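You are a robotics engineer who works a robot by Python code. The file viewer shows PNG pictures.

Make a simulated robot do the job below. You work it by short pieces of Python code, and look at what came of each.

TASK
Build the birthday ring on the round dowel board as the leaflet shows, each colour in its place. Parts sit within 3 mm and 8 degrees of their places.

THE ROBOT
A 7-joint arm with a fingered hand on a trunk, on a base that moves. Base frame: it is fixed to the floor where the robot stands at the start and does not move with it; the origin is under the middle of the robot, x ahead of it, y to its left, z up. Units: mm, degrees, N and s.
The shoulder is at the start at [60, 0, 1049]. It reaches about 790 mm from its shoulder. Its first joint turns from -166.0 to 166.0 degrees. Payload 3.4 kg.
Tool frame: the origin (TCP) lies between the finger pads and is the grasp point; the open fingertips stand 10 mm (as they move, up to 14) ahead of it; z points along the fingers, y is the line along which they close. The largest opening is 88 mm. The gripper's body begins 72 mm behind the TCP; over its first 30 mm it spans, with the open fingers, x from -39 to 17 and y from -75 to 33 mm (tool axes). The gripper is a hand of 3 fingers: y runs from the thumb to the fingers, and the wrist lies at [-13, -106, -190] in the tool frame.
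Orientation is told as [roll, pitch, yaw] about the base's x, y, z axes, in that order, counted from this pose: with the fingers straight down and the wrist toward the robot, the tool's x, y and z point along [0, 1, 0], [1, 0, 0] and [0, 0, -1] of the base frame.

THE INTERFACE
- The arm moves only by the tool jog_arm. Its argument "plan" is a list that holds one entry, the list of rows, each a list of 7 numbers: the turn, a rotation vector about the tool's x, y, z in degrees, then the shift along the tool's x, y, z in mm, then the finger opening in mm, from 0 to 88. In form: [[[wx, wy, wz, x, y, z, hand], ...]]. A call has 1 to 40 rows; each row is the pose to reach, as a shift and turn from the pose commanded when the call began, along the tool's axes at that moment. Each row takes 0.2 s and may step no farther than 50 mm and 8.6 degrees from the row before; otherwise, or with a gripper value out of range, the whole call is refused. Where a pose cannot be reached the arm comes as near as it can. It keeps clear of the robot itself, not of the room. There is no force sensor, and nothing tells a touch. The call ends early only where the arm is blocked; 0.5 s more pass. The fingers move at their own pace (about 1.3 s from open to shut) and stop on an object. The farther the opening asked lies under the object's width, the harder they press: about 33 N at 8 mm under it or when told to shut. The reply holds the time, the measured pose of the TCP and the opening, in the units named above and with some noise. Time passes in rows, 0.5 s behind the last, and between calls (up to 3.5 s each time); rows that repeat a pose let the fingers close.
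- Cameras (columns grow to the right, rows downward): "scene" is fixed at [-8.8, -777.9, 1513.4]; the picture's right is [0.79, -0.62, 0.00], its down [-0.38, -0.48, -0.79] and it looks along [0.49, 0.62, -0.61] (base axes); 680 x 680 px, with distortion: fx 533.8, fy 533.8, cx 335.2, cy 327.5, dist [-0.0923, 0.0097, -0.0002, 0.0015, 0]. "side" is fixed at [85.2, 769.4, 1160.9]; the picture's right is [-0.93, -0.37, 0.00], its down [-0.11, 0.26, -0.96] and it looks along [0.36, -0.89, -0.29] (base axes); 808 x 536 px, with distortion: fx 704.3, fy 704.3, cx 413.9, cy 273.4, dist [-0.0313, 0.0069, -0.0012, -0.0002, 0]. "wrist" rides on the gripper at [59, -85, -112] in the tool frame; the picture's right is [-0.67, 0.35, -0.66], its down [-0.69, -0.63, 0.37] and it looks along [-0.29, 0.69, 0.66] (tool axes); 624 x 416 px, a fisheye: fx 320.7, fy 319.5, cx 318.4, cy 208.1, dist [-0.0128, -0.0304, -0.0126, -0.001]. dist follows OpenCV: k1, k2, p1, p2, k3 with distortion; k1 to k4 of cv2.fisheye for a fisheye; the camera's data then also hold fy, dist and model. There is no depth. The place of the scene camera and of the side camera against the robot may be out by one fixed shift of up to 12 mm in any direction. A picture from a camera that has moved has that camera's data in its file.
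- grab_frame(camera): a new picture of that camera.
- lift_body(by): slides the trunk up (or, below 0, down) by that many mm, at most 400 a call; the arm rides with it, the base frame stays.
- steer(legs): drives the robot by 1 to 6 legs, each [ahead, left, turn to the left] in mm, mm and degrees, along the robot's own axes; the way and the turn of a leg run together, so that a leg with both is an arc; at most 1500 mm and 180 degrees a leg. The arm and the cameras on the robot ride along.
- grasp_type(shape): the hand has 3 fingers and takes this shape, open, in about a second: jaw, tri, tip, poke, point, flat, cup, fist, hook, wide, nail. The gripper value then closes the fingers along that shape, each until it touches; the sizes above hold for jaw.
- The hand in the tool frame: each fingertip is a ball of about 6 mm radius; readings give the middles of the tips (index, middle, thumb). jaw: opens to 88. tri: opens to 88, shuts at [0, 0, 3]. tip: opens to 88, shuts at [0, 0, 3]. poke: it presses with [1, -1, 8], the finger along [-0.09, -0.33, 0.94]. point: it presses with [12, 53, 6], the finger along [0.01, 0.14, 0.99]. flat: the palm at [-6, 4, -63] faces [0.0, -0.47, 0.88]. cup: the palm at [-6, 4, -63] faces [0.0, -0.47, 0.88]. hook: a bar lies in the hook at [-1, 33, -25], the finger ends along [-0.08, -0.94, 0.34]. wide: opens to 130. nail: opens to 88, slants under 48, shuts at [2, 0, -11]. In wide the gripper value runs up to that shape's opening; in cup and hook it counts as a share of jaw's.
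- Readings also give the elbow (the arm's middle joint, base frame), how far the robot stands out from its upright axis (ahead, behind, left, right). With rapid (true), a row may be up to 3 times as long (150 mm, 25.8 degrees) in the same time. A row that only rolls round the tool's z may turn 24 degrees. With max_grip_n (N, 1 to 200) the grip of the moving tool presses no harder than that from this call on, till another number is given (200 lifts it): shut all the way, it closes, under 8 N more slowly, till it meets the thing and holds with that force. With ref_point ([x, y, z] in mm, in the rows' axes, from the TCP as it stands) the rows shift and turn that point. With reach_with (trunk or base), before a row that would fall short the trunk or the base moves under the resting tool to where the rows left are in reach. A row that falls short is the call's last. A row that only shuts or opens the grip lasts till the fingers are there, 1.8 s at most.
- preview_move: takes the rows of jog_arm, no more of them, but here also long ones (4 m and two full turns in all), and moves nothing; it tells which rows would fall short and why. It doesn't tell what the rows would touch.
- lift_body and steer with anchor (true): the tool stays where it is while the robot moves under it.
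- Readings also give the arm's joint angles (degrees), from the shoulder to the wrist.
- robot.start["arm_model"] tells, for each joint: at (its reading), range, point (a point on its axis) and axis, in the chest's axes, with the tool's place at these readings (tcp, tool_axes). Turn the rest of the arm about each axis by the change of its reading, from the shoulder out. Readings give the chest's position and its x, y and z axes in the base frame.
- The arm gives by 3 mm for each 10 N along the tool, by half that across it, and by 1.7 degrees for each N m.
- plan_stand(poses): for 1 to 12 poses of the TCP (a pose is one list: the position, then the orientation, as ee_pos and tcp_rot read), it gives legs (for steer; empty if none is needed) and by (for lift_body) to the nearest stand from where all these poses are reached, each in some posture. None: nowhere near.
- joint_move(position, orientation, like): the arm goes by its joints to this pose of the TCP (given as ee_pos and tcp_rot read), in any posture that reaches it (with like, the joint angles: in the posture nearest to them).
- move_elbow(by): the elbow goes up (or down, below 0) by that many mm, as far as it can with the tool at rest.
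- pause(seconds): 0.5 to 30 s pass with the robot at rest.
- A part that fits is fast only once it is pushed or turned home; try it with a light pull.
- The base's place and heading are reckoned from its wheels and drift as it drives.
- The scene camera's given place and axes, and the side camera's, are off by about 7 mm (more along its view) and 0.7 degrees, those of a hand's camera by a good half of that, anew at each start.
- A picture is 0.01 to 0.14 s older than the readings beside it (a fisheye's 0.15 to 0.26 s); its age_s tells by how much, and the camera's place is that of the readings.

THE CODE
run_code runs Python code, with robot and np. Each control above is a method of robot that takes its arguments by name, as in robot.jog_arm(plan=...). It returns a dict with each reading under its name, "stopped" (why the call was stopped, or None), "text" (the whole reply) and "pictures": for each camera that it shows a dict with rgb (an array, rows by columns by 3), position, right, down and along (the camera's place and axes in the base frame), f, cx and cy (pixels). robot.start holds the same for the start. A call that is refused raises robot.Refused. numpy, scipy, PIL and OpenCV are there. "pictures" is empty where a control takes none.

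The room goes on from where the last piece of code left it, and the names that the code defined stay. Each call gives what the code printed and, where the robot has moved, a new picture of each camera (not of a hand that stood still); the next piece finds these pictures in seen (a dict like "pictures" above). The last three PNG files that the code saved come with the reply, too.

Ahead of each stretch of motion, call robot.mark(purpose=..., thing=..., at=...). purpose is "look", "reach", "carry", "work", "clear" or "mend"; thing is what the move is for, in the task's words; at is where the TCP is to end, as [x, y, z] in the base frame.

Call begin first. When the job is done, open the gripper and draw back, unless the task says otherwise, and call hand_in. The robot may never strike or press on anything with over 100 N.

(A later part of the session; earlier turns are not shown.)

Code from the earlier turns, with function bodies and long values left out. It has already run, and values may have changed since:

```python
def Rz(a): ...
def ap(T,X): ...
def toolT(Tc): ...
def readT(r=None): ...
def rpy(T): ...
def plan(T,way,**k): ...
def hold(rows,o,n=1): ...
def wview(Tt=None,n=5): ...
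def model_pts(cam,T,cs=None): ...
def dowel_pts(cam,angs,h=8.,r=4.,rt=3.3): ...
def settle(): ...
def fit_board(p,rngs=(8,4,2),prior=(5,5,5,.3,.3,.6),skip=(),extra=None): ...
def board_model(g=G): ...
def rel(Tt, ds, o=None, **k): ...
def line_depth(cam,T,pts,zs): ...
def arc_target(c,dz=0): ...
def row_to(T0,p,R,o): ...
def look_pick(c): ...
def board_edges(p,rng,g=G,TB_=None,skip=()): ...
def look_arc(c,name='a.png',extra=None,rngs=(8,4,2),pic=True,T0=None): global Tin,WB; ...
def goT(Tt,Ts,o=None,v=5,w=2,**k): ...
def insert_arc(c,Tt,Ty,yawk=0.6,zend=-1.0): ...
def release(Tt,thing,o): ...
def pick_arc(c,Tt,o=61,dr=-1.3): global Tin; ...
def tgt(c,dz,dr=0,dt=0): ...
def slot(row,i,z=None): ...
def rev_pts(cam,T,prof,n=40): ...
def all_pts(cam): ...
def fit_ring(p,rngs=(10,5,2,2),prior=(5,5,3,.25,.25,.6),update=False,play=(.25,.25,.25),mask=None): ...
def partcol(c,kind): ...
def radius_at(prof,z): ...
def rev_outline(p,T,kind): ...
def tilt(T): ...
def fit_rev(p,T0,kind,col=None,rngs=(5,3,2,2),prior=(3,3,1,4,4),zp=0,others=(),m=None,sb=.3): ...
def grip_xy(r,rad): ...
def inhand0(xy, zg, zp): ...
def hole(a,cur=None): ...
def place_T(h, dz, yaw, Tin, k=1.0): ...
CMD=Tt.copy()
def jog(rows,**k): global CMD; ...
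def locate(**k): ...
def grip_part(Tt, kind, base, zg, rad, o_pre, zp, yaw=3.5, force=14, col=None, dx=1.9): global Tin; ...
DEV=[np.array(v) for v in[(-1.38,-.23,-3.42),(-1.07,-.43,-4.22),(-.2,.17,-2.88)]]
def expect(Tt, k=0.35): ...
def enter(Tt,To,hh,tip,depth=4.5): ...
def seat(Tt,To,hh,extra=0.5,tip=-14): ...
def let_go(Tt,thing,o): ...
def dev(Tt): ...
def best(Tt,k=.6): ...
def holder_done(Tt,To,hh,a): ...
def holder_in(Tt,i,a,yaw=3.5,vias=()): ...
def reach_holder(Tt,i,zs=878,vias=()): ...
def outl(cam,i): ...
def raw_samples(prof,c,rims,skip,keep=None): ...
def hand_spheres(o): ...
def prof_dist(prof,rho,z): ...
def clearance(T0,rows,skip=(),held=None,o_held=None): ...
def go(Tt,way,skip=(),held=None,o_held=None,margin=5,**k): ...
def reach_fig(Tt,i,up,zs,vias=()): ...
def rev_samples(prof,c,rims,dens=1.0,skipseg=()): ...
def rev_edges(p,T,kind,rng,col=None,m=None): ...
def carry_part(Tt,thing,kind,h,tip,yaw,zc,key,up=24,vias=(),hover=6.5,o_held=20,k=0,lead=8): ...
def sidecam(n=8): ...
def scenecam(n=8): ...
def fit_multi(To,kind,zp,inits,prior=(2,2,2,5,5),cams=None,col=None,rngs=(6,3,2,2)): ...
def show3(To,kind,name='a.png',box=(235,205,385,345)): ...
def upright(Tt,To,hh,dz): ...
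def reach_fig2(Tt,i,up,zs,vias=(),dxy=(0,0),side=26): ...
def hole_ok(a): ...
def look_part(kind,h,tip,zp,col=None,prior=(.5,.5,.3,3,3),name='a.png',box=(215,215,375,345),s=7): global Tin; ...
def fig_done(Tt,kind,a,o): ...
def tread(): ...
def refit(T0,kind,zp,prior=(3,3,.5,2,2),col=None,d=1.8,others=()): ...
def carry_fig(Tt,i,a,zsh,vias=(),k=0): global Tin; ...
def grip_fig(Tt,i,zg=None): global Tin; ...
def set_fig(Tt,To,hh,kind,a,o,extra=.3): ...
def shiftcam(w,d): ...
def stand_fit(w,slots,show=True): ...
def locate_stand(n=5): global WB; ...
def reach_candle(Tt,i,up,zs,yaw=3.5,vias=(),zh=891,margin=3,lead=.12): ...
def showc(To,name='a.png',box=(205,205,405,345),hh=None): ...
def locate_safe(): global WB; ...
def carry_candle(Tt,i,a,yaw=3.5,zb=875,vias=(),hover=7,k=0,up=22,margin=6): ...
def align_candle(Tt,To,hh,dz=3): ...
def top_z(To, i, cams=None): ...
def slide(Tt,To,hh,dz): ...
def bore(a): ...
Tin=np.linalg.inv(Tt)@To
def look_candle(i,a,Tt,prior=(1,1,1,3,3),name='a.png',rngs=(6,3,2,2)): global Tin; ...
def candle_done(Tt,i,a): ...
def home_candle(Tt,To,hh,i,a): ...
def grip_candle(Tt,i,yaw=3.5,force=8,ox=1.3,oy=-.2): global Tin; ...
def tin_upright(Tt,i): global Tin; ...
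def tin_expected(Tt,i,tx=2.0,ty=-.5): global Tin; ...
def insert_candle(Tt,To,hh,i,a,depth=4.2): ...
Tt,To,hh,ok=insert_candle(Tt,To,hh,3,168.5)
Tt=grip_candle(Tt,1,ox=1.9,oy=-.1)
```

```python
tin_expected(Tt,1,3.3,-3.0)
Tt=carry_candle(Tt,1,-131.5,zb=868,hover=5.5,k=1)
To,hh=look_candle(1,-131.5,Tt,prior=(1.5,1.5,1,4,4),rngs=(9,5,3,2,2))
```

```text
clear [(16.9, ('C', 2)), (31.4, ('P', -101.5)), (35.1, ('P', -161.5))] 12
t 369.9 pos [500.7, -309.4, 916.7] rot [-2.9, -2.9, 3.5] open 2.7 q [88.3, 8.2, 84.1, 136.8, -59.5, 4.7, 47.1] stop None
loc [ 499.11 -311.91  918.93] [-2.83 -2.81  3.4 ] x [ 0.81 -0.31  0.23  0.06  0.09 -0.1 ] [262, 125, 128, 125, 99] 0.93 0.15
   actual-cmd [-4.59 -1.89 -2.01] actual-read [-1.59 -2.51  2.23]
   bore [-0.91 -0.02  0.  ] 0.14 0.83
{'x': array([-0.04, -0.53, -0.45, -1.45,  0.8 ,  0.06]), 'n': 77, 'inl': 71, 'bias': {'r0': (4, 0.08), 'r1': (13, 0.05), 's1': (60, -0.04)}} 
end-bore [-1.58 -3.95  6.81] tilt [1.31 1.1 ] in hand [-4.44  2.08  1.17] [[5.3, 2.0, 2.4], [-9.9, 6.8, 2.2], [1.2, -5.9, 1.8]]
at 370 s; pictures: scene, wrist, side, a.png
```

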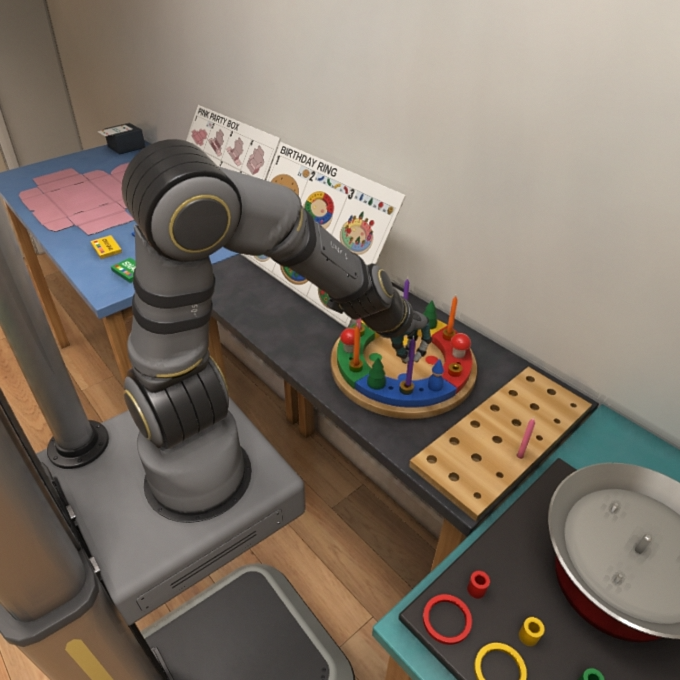

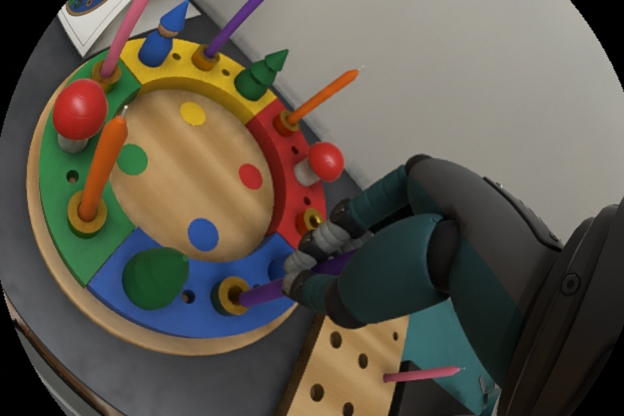

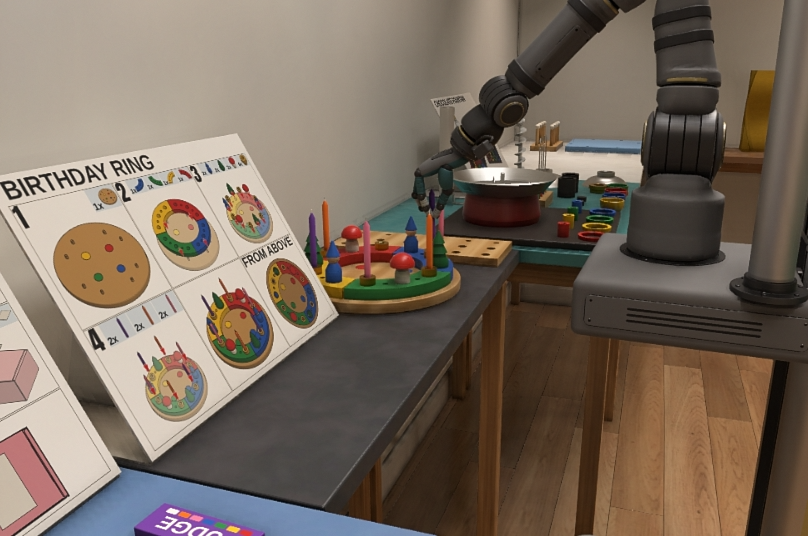

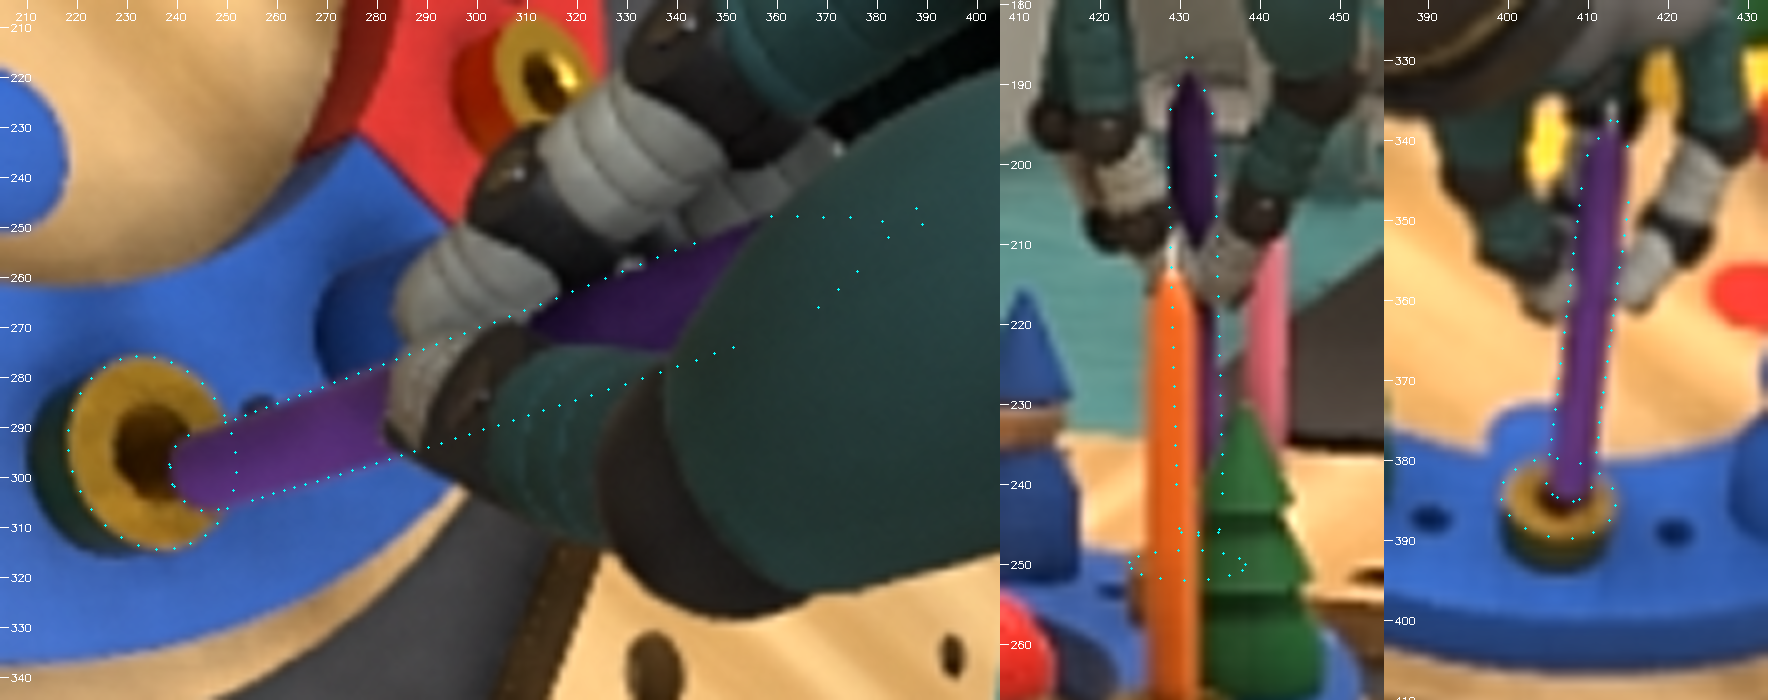

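```python
Tt=align_candle(Tt,To,hh,2.6)
Tin_prev=Tin.copy()
To,hh=look_candle(1,-131.5,Tt,prior=(1,1,.5,3,3),name='b.png')
e=To[:3,3]-hh; moved=np.linalg.norm(Tin[:3,3]-Tin_prev[:3,3]); print('moved in hand',moved)
ok=False
if np.hypot(*e[:2])<2.6 and .8<e[2]<6 and np.hypot(*tilt(To))<2.5 and moved<1.5:
    Tt,To,hh,ok=insert_candle(Tt,To,hh,1,-131.5); print(ok)
    if ok: Tt=home_candle(Tt,To,hh,1,-131.5)
```

```text
t 371.3 pos [502.4, -306.8, 912.5] rot [-2.0, -4.2, 3.4] open 2.6 q [70.4, 4.5, 65.0, 137.5, -59.8, -0.8, 49.8] stop None
loc [ 501.18 -309.13  914.14] [-1.92 -4.05  3.4 ] x [ 1.18 -0.33 -0.36  0.07  0.15  0.01] [262, 125, 127, 118, 99] 0.92 0.16
   actual-cmd [-1.98 -1.26 -3.02] actual-read [-1.22 -2.53  1.64]
   bore [-0.8  -0.09  0.  ] 0.13 0.85
{'x': array([-0.18,  0.22, -0.01, -0.35, -0.03,  0.14]), 'n': 85, 'inl': 76, 'bias': {'r0': (4, 0.11), 'r1': (12, 0.02), 's1': (69, -0.05)}} 
end-bore [ 1.51 -0.21  1.96] tilt [0.09 0.48] in hand [-4.21  1.91  1.16] [[5.3, 2.0, 2.4], [-9.9, 6.8, 2.2], [1.2, -5.9, 1.8]]
moved in hand 0.20654110604364212
t 373.1 pos [499.7, -306.8, 906.3] rot [-1.9, -4.1, 3.5] open 2.0 q [50.5, 3.7, 44.9, 138.3, -47.3, -2.8, 38.2] stop None
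loc [ 498.43 -308.85  907.63] [-1.87 -4.11  3.39] x [ 1.13  0.25 -0.77  0.13  0.1   0.  ] [262, 125, 126, 115, 98] 0.91 0.17
   actual-cmd [-3.47 -0.86 -3.33] actual-read [-1.27 -1.95  1.23]
   bore [-0.94 -0.06  0.  ] 0.09 0.85
{'x': array([-0.21, -0.06,  0.12, -0.3 , -1.84,  0.12]), 'n': 68, 'inl': 62, 'bias': {'s1': (68, -0.04)}} 
end-bore [ 0.67 -0.27 -4.4 ] tilt [-1.8   0.72] in hand [-4.26  1.71  1.03] [[5.3, 2.0, 2.4], [-9.4, 8.0, 2.6], [1.2, -5.9, 1.8]]
True
t 374.5 pos [501.6, -307.3, 898.5] rot [-2.0, -4.2, 3.4] open 2.0 q [34.7, 4.9, 28.9, 138.4, -32.2, -4.3, 23.0] stop None
loc [ 499.36 -309.56  899.63] [-1.91 -4.18  3.44] x [ 0.26 -0.06 -0.97  0.09  0.03  0.05] [257, 125, 125, 113, 94] 0.89 0.16
   actual-cmd [-3.54 -0.93 -3.39] actual-read [-2.14 -2.26  1.03]
t 376.3 pos [501.5, -307.3, 898.7] rot [-2.0, -4.3, 3.4] open 32.2 q [34.8, 4.8, 28.9, 138.4, -32.2, -4.3, 23.0] stop None
loc [ 499.4  -309.58  899.78] [-1.9  -4.19  3.42] x [ 0.3  -0.08 -0.92  0.09  0.12  0.03] [247, 122, 127, 105, 99] 0.88 0.17
   actual-cmd [-3.49 -0.95 -3.23] actual-read [-2.1  -2.28  1.08]
   bore [-0.88 -0.15  0.  ] 0.11 0.77
standing [-0.06 -0.08 -0.  ] [ 0.47 -0.28] {'x': array([-0.01, -0.1 , -0.  ,  0.28,  0.47, -0.12]), 'n': 127, 'inl': 112, 'bias': {'s1': (127, 0.02)}}
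at 377 s; pictures: scene, wrist, side, b.png, a.png, c.png
```

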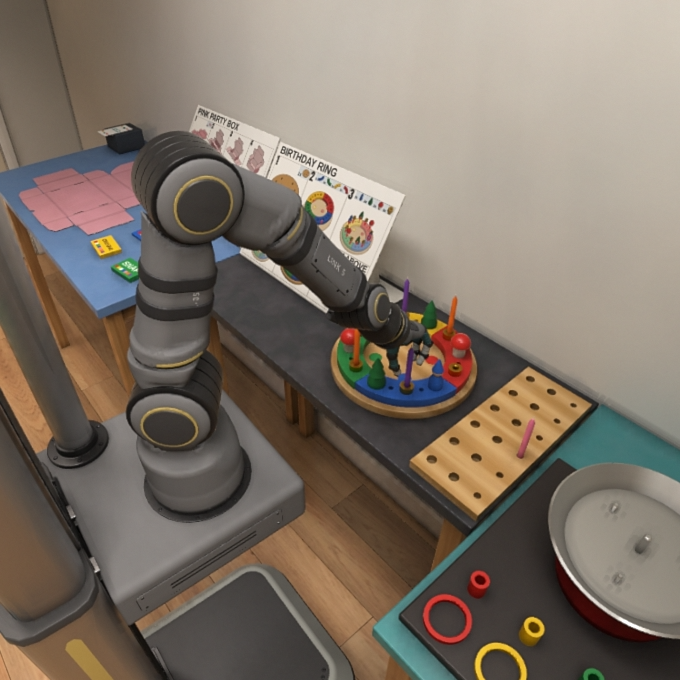

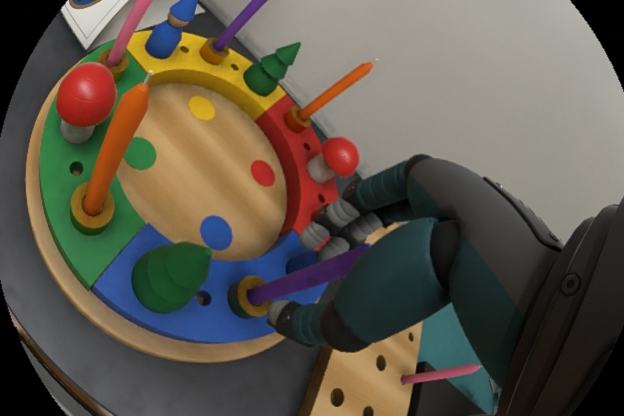

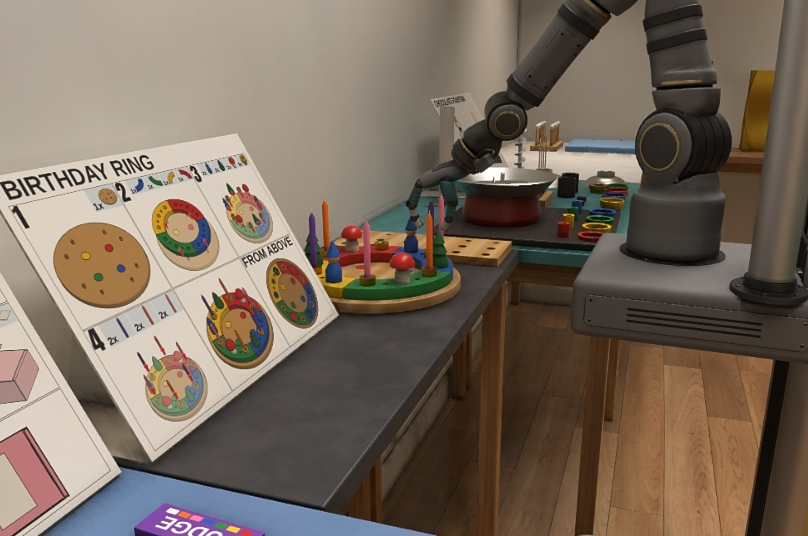

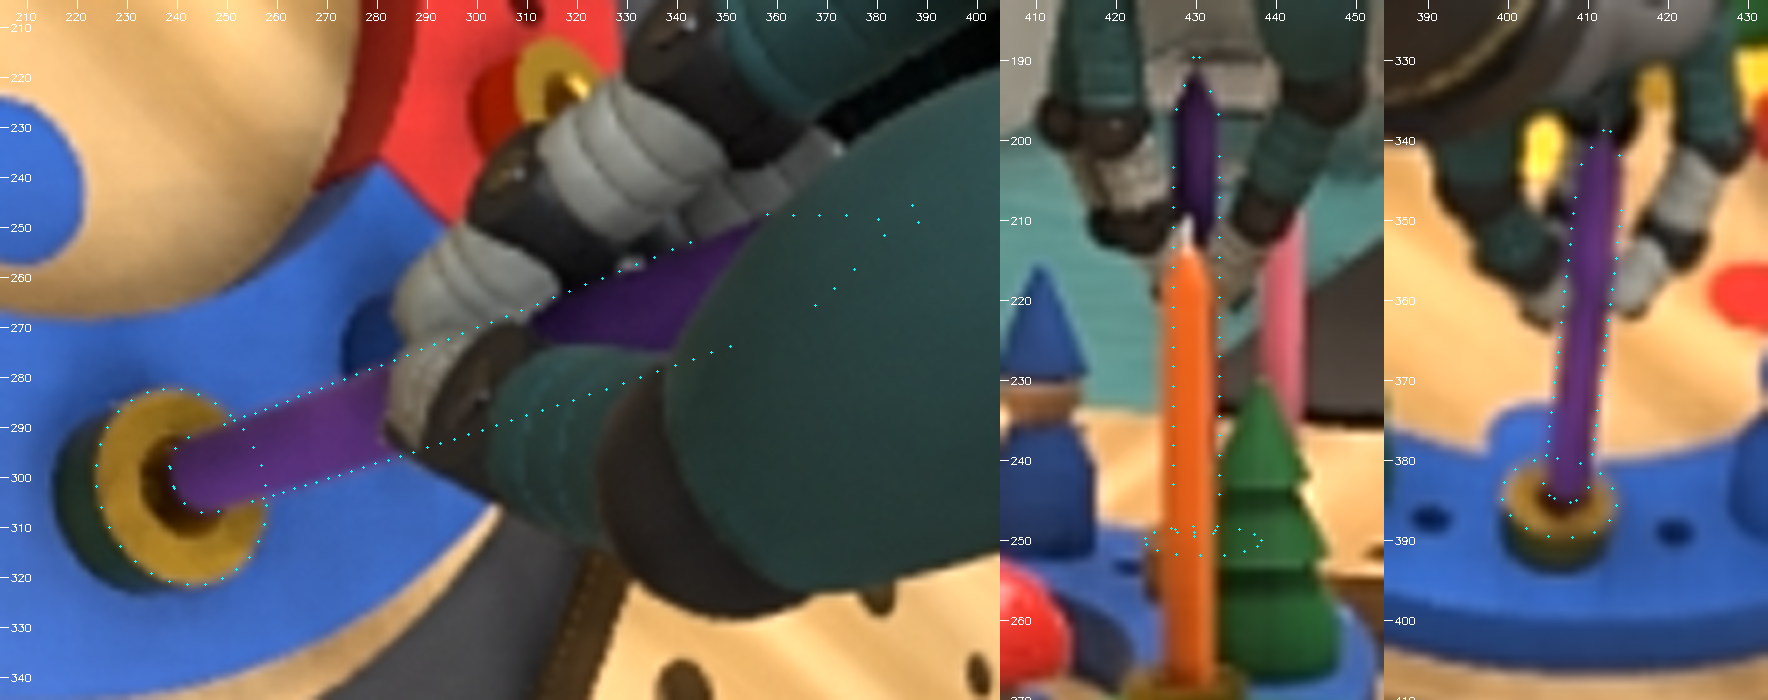

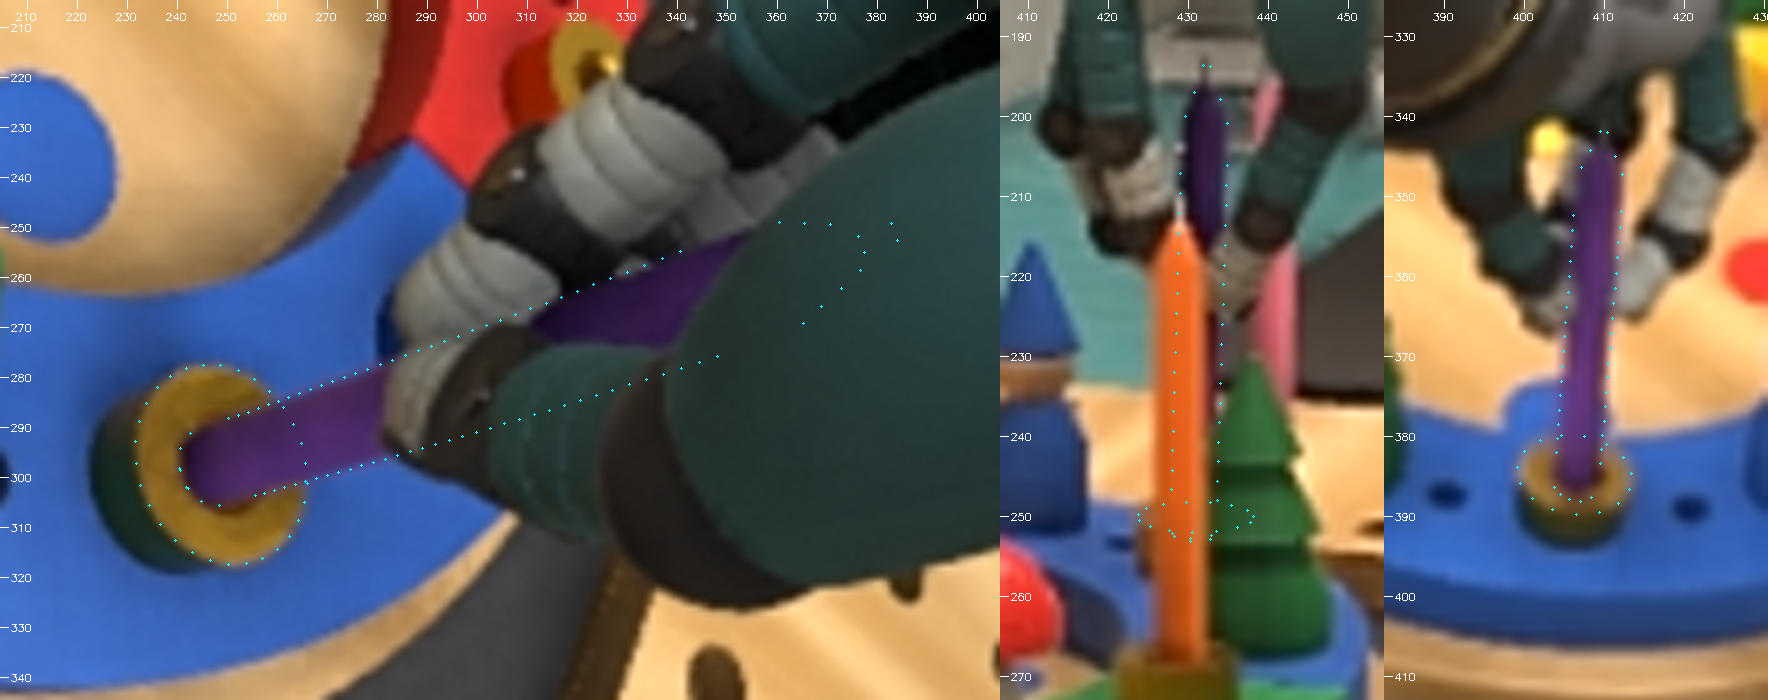

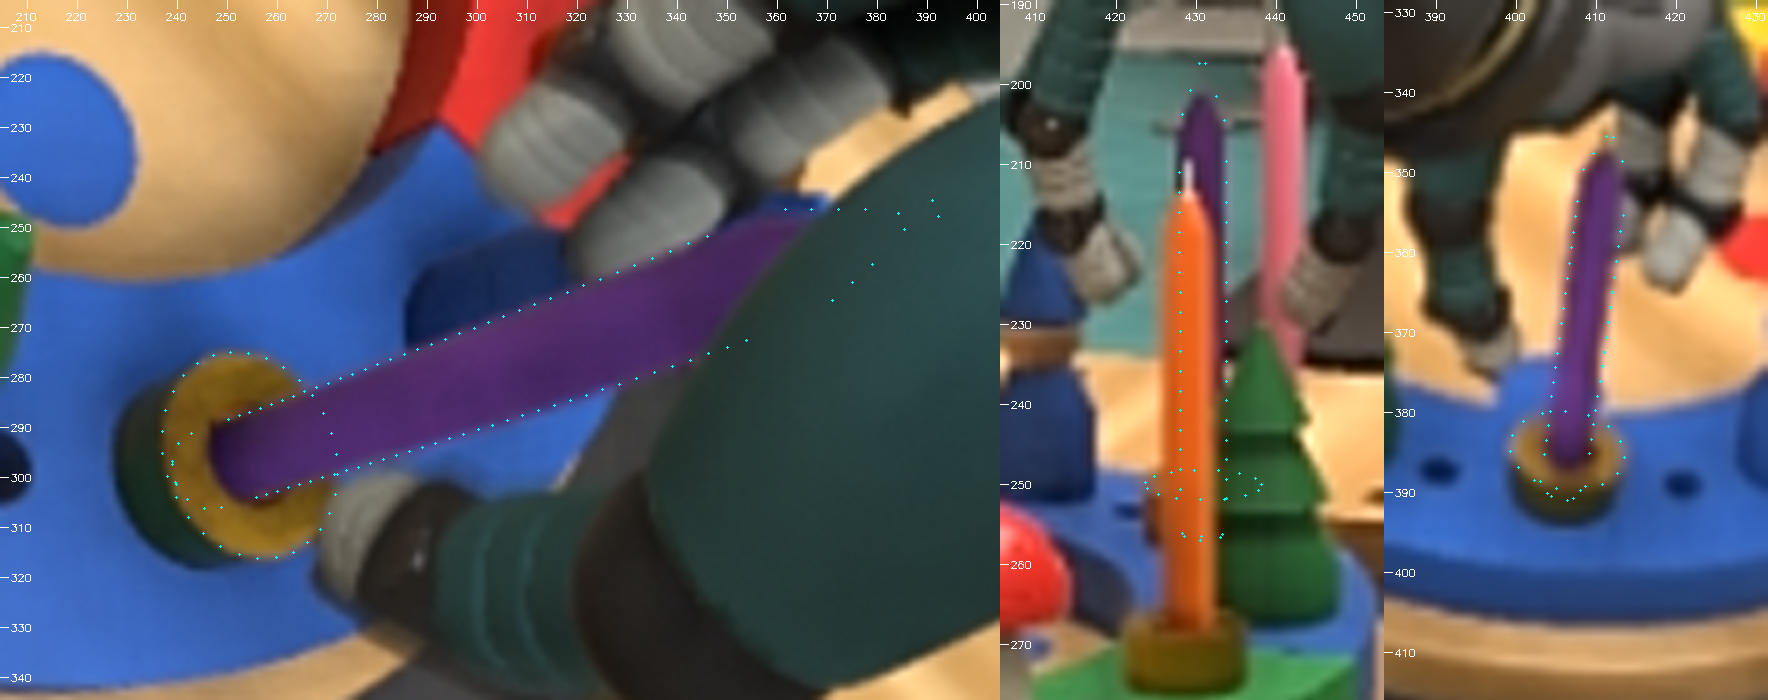

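```python
Tt=reach_candle(Tt,2,16,920,vias=[(530,-420,920)])
```

```text
clear [(9.0, ('K', -131.5)), (9.8, ('C', 2)), (14.8, ('P', -101.5))] 10
t 379.4 pos [562.1, -519.8, 888.7] rot [-0.1, -0.2, 3.1] open 32.5 q [88.2, 61.0, 73.2, 100.1, -62.8, 33.3, 0.2] stop None
   stand fit [ 0.5   0.04 -0.25] 12 0.3631928644746972
loc(stand) [ 560.3  -521.86  890.55] [-0.1 -0.2  3.1] actual-cmd [-3.05 -0.11 -4.  ]
{'x': array([-0.53, -0.36,  0.  , -0.11, -0.1 , -0.12]), 'n': 136, 'inl': 130, 'bias': {'s1': (122, 0.0), 's2': (14, 0.07)}}
at 380 s; pictures: scene, wrist, side, a.png
```

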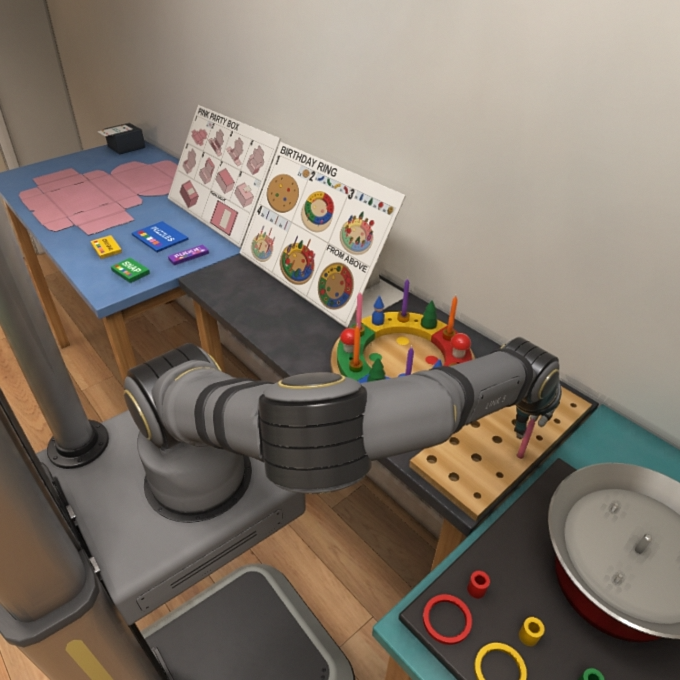

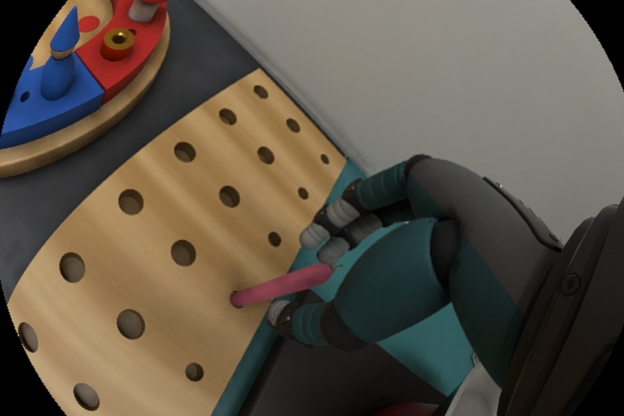

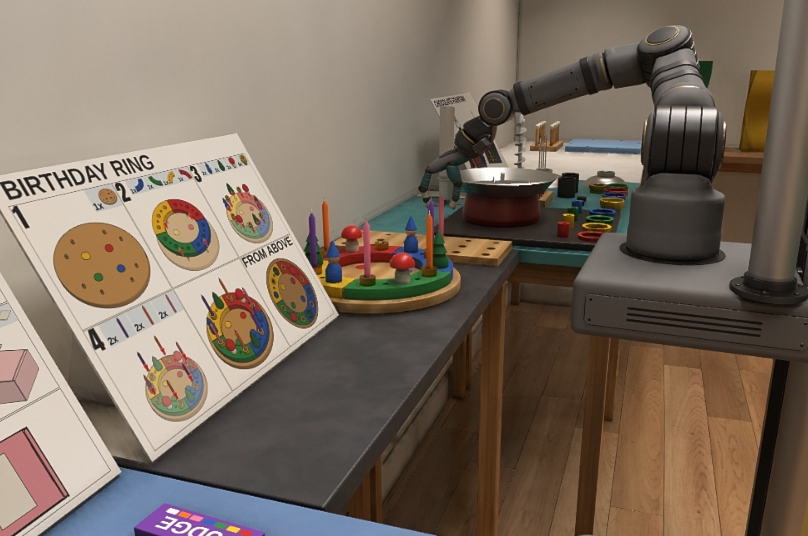

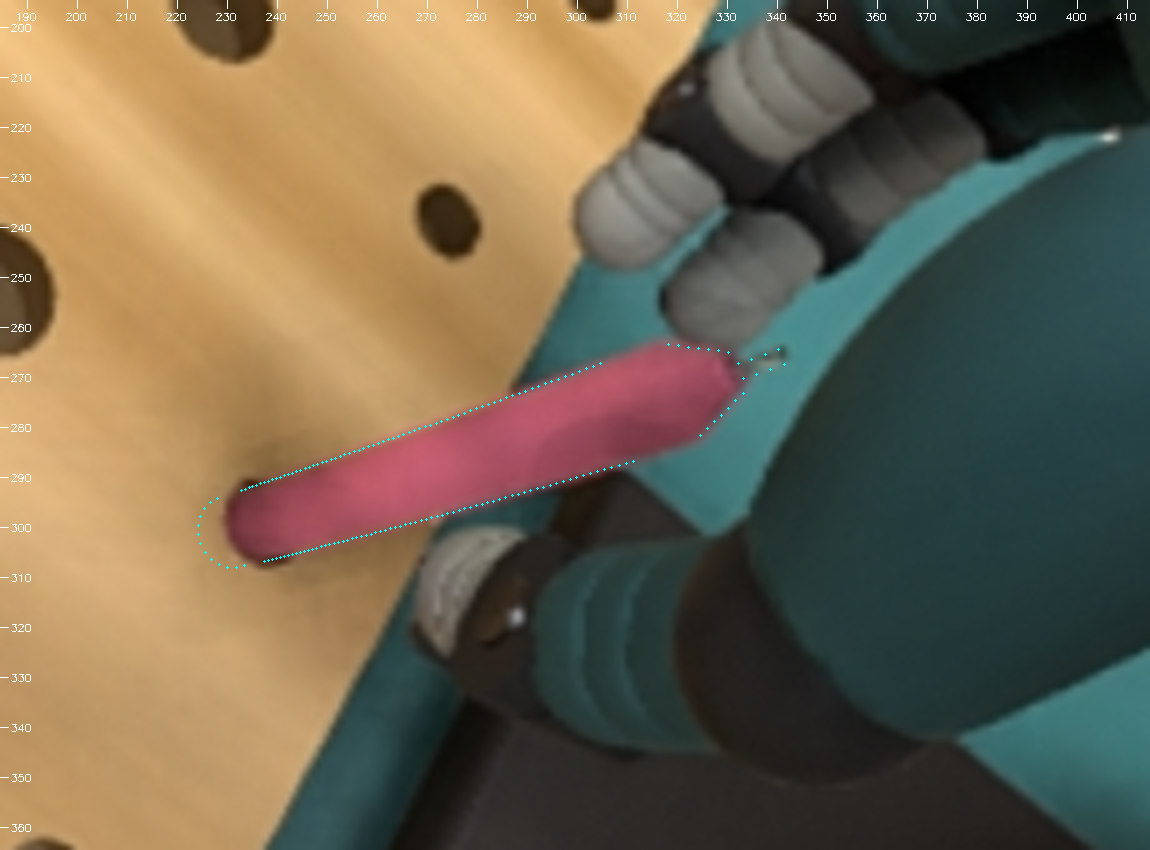

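```python
Tt=grip_candle(Tt,2,ox=1.5,oy=-.2)
```

```text
clear [(140.7, ('K', -131.5)), (151.1, ('P', -101.5)), (164.8, ('H', -71.5))]
t 382.6 pos [563.3, -521.8, 868.1] rot [-0.2, -0.1, 3.8] open 3.7 q [87.0, 62.5, 70.3, 100.0, -64.3, 30.8, 0.0] stop None
   stand fit [-0.5   1.01 -0.53] 10 0.3290924008946966
loc(stand) [ 560.4  -522.99  869.57] [-0.2 -0.1  3.8] actual-cmd [-2.38 -0.57 -2.89]
grip [[4.5, 7.2, 3.1], [-9.8, 6.6, 2.9], [0.7, -8.2, 2.1]] {'x': array([-0.65, -0.92,  0.01,  0.13,  2.23,  0.04]), 'n': 104, 'inl': 94, 'bias': {'s1': (102, -0.02), 's2': (2, 0.07)}} in hand [-2.26  1.16  1.7 ] tilt [ 2.13 -0.02]
at 383 s; pictures: scene, wrist, side, a.png
```

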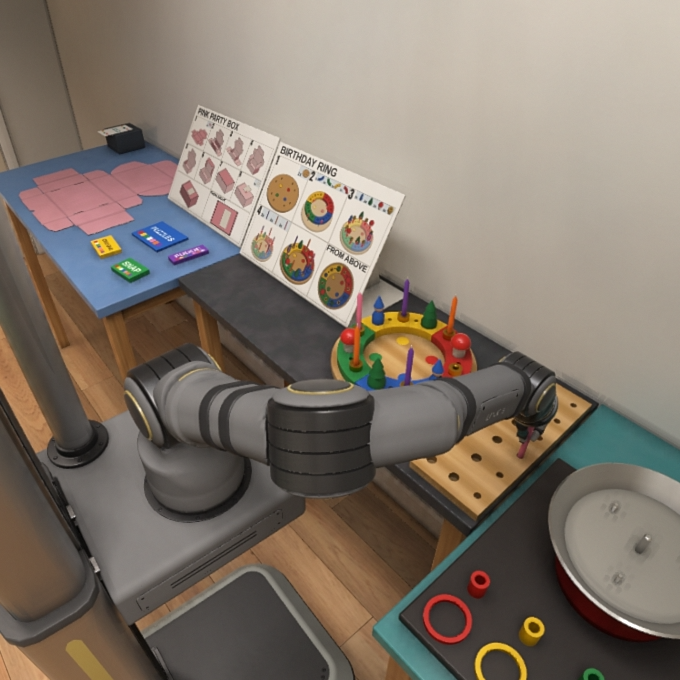

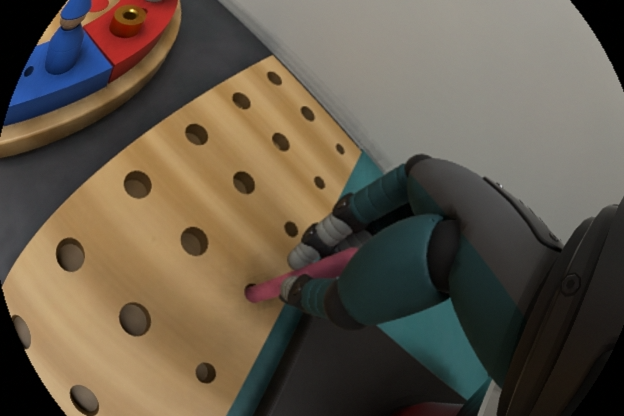

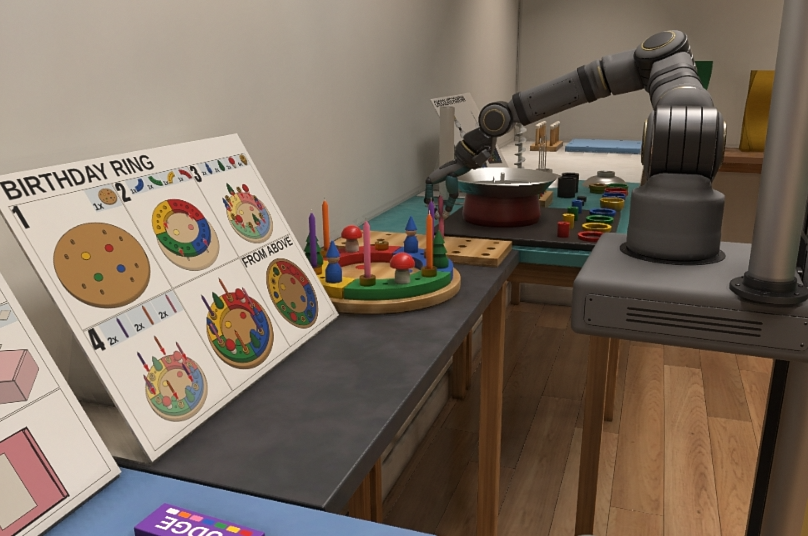

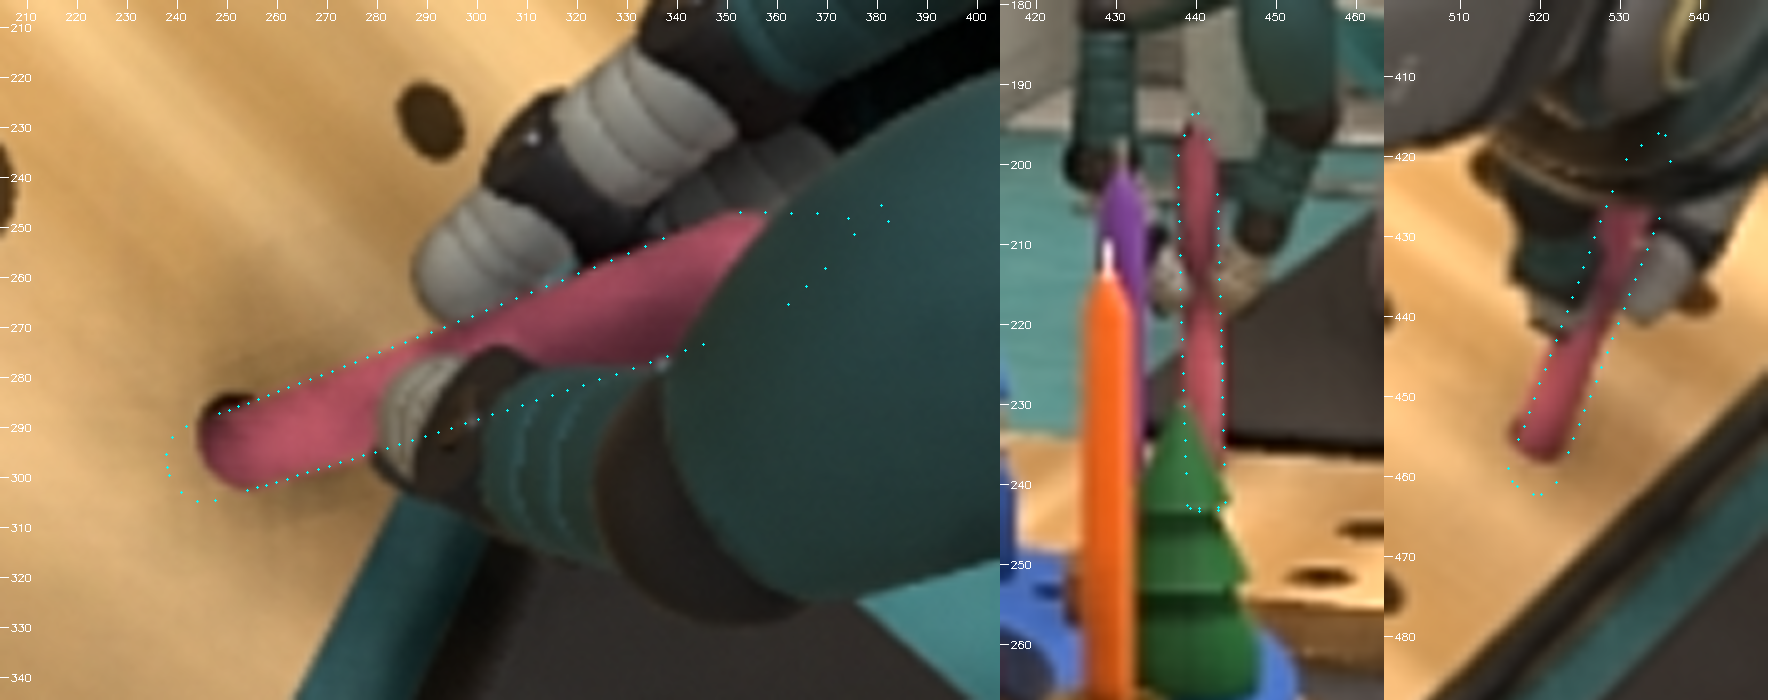

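```python
tin_expected(Tt,2,2.8,0)
Tt=carry_candle(Tt,2,-71.5,zb=868,hover=5.5,k=1)
To,hh=look_candle(2,-71.5,Tt,prior=(1.5,1.5,1,4,4),rngs=(9,5,3,2,2))
```

```text
clear [(30.8, ('P', -41.5)), (36.7, ('P', -101.5)), (67.6, ('K', -131.5))] 12
t 385.5 pos [605.5, -328.8, 916.1] rot [-0.1, -2.5, 3.8] open 3.3 q [62.7, 39.8, 65.9, 110.2, -73.6, 24.5, 43.5] stop None
loc [ 603.6  -331.49  918.78] [-0.06 -2.32  3.82] x [ 0.4  -0.29  0.48  0.12  0.19  0.02] [169, 128, 134, 102, 9] 0.95 0.11
   actual-cmd [-2.4   0.48 -2.81] actual-read [-2.   -2.49  2.48]
   bore [0.35 0.22 0.  ] 0.13 0.67
{'x': array([ 0.36, -0.09,  0.12,  0.53,  2.22, -0.16]), 'n': 119, 'inl': 106, 'bias': {'r0': (4, 0.09), 'r1': (13, -0.11), 's1': (99, 0.03), 's2': (3, 0.33)}} 
end-bore [-2.41  1.34  6.03] tilt [ 2.81 -0.82] in hand [-2.38  1.54  1.6 ] [[5.6, 5.5, 2.8], [-9.8, 6.6, 2.9], [1.5, -7.2, 2.6]]
at 386 s; pictures: scene, wrist, side, a.png
```

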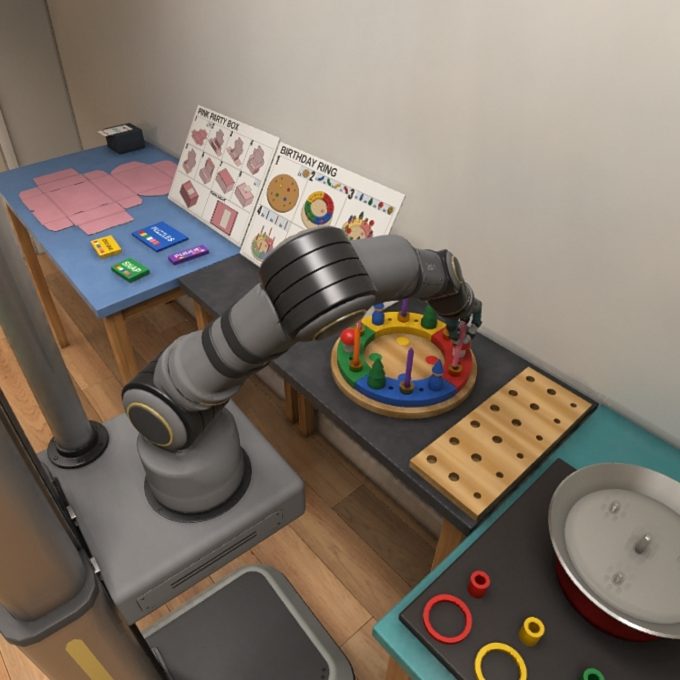

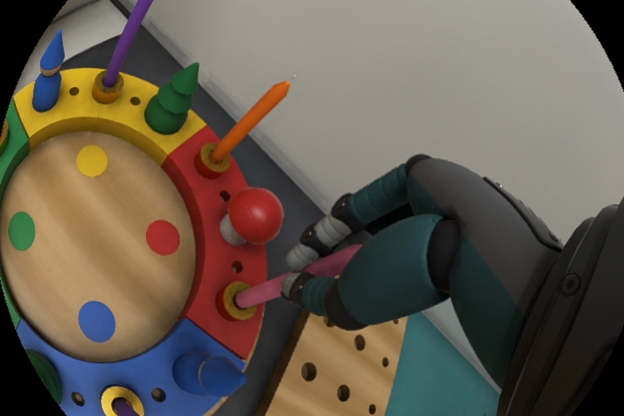

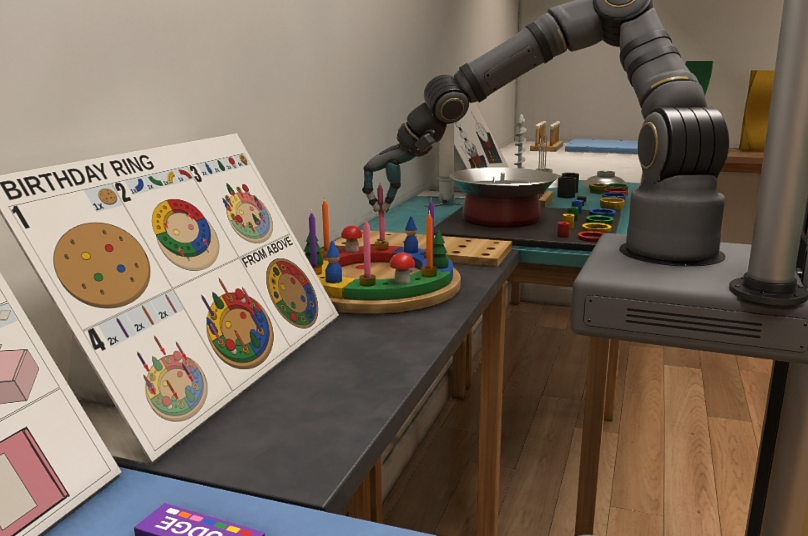

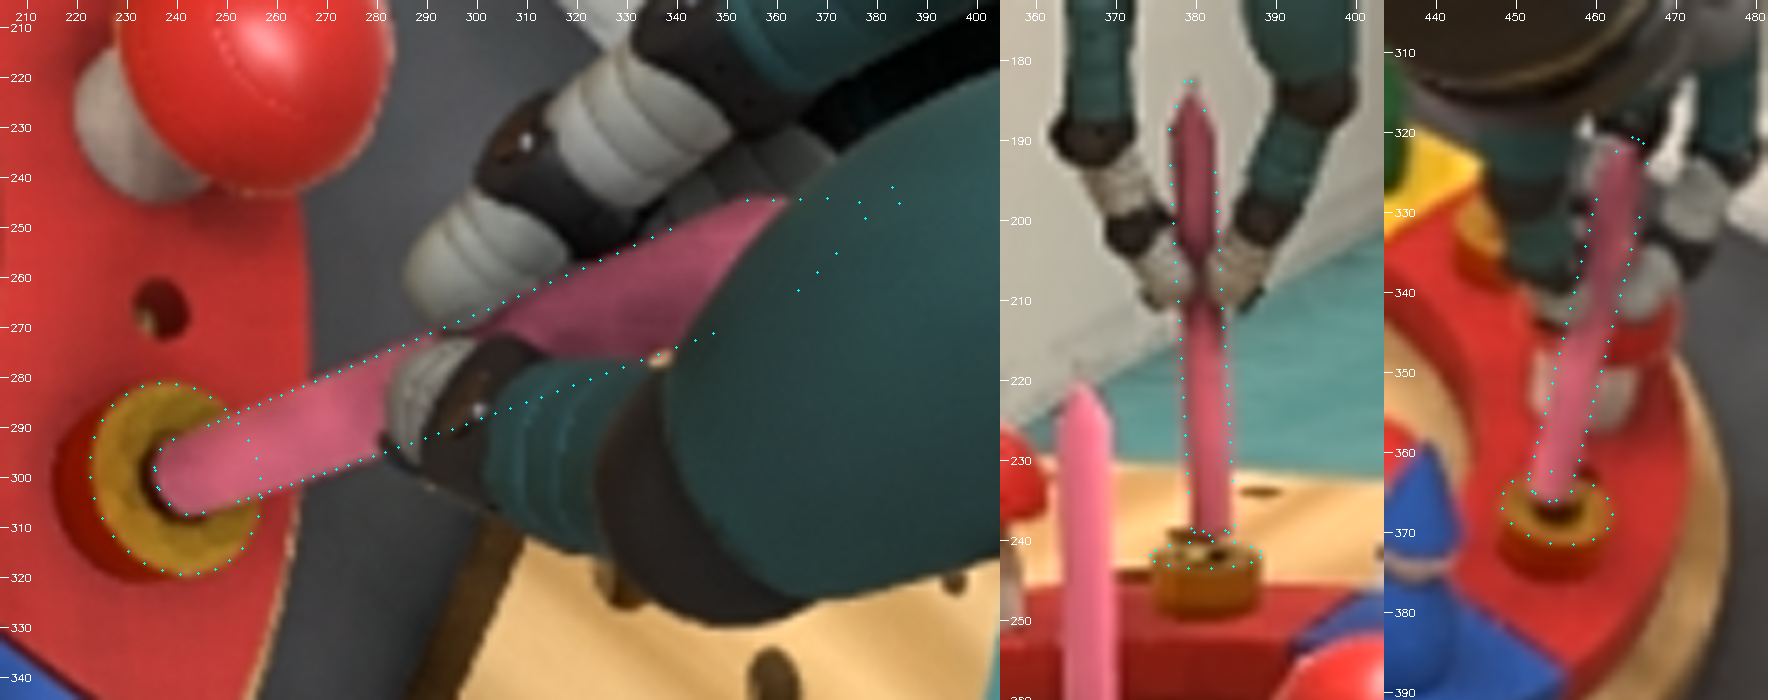

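```python
Tt=align_candle(Tt,To,hh,2.6)
Tin_prev=Tin.copy()
To,hh=look_candle(2,-71.5,Tt,prior=(1,1,.5,3,3),name='b.png')
e=To[:3,3]-hh; moved=np.linalg.norm(Tin[:3,3]-Tin_prev[:3,3]); print('moved in hand',moved)
ok=False
if np.hypot(*e[:2])<2.6 and .8<e[2]<6 and np.hypot(*tilt(To))<2.5 and moved<1.5:
    Tt,To,hh,ok=insert_candle(Tt,To,hh,2,-71.5); print(ok)
    if ok: Tt=home_candle(Tt,To,hh,2,-71.5)
```

```text
t 387.0 pos [604.5, -329.4, 913.6] rot [-1.1, -5.5, 3.8] open 4.4 q [60.7, 35.8, 61.2, 113.1, -81.4, 18.4, 53.2] stop None
loc [ 603.69 -332.67  914.95] [-1.09 -5.29  3.86] x [ 1.59 -0.77 -0.65  0.    0.21  0.07] [153, 124, 155, 83, 4] 0.89 0.12
   actual-cmd [-1.84 -0.48 -3.23] actual-read [-0.81 -2.97  1.35]
   bore [0.32 0.32 0.  ] 0.13 0.67
{'x': array([-0.6 , -0.29,  0.42, -0.3 , -2.91, -0.24]), 'n': 103, 'inl': 96, 'bias': {'r0': (2, 0.03), 'r1': (12, -0.15), 's1': (87, 0.05), 's2': (2, 0.84)}} 
end-bore [ 3.4  -1.4   2.75] tilt [-3.12  0.3 ] in hand [-2.63  0.96  1.13] [[4.4, 6.1, 1.7], [-9.6, 5.5, 3.0], [1.5, -7.2, 2.6]]
moved in hand 2.566684905624258
at 387 s; pictures: scene, wrist, side, b.png
```

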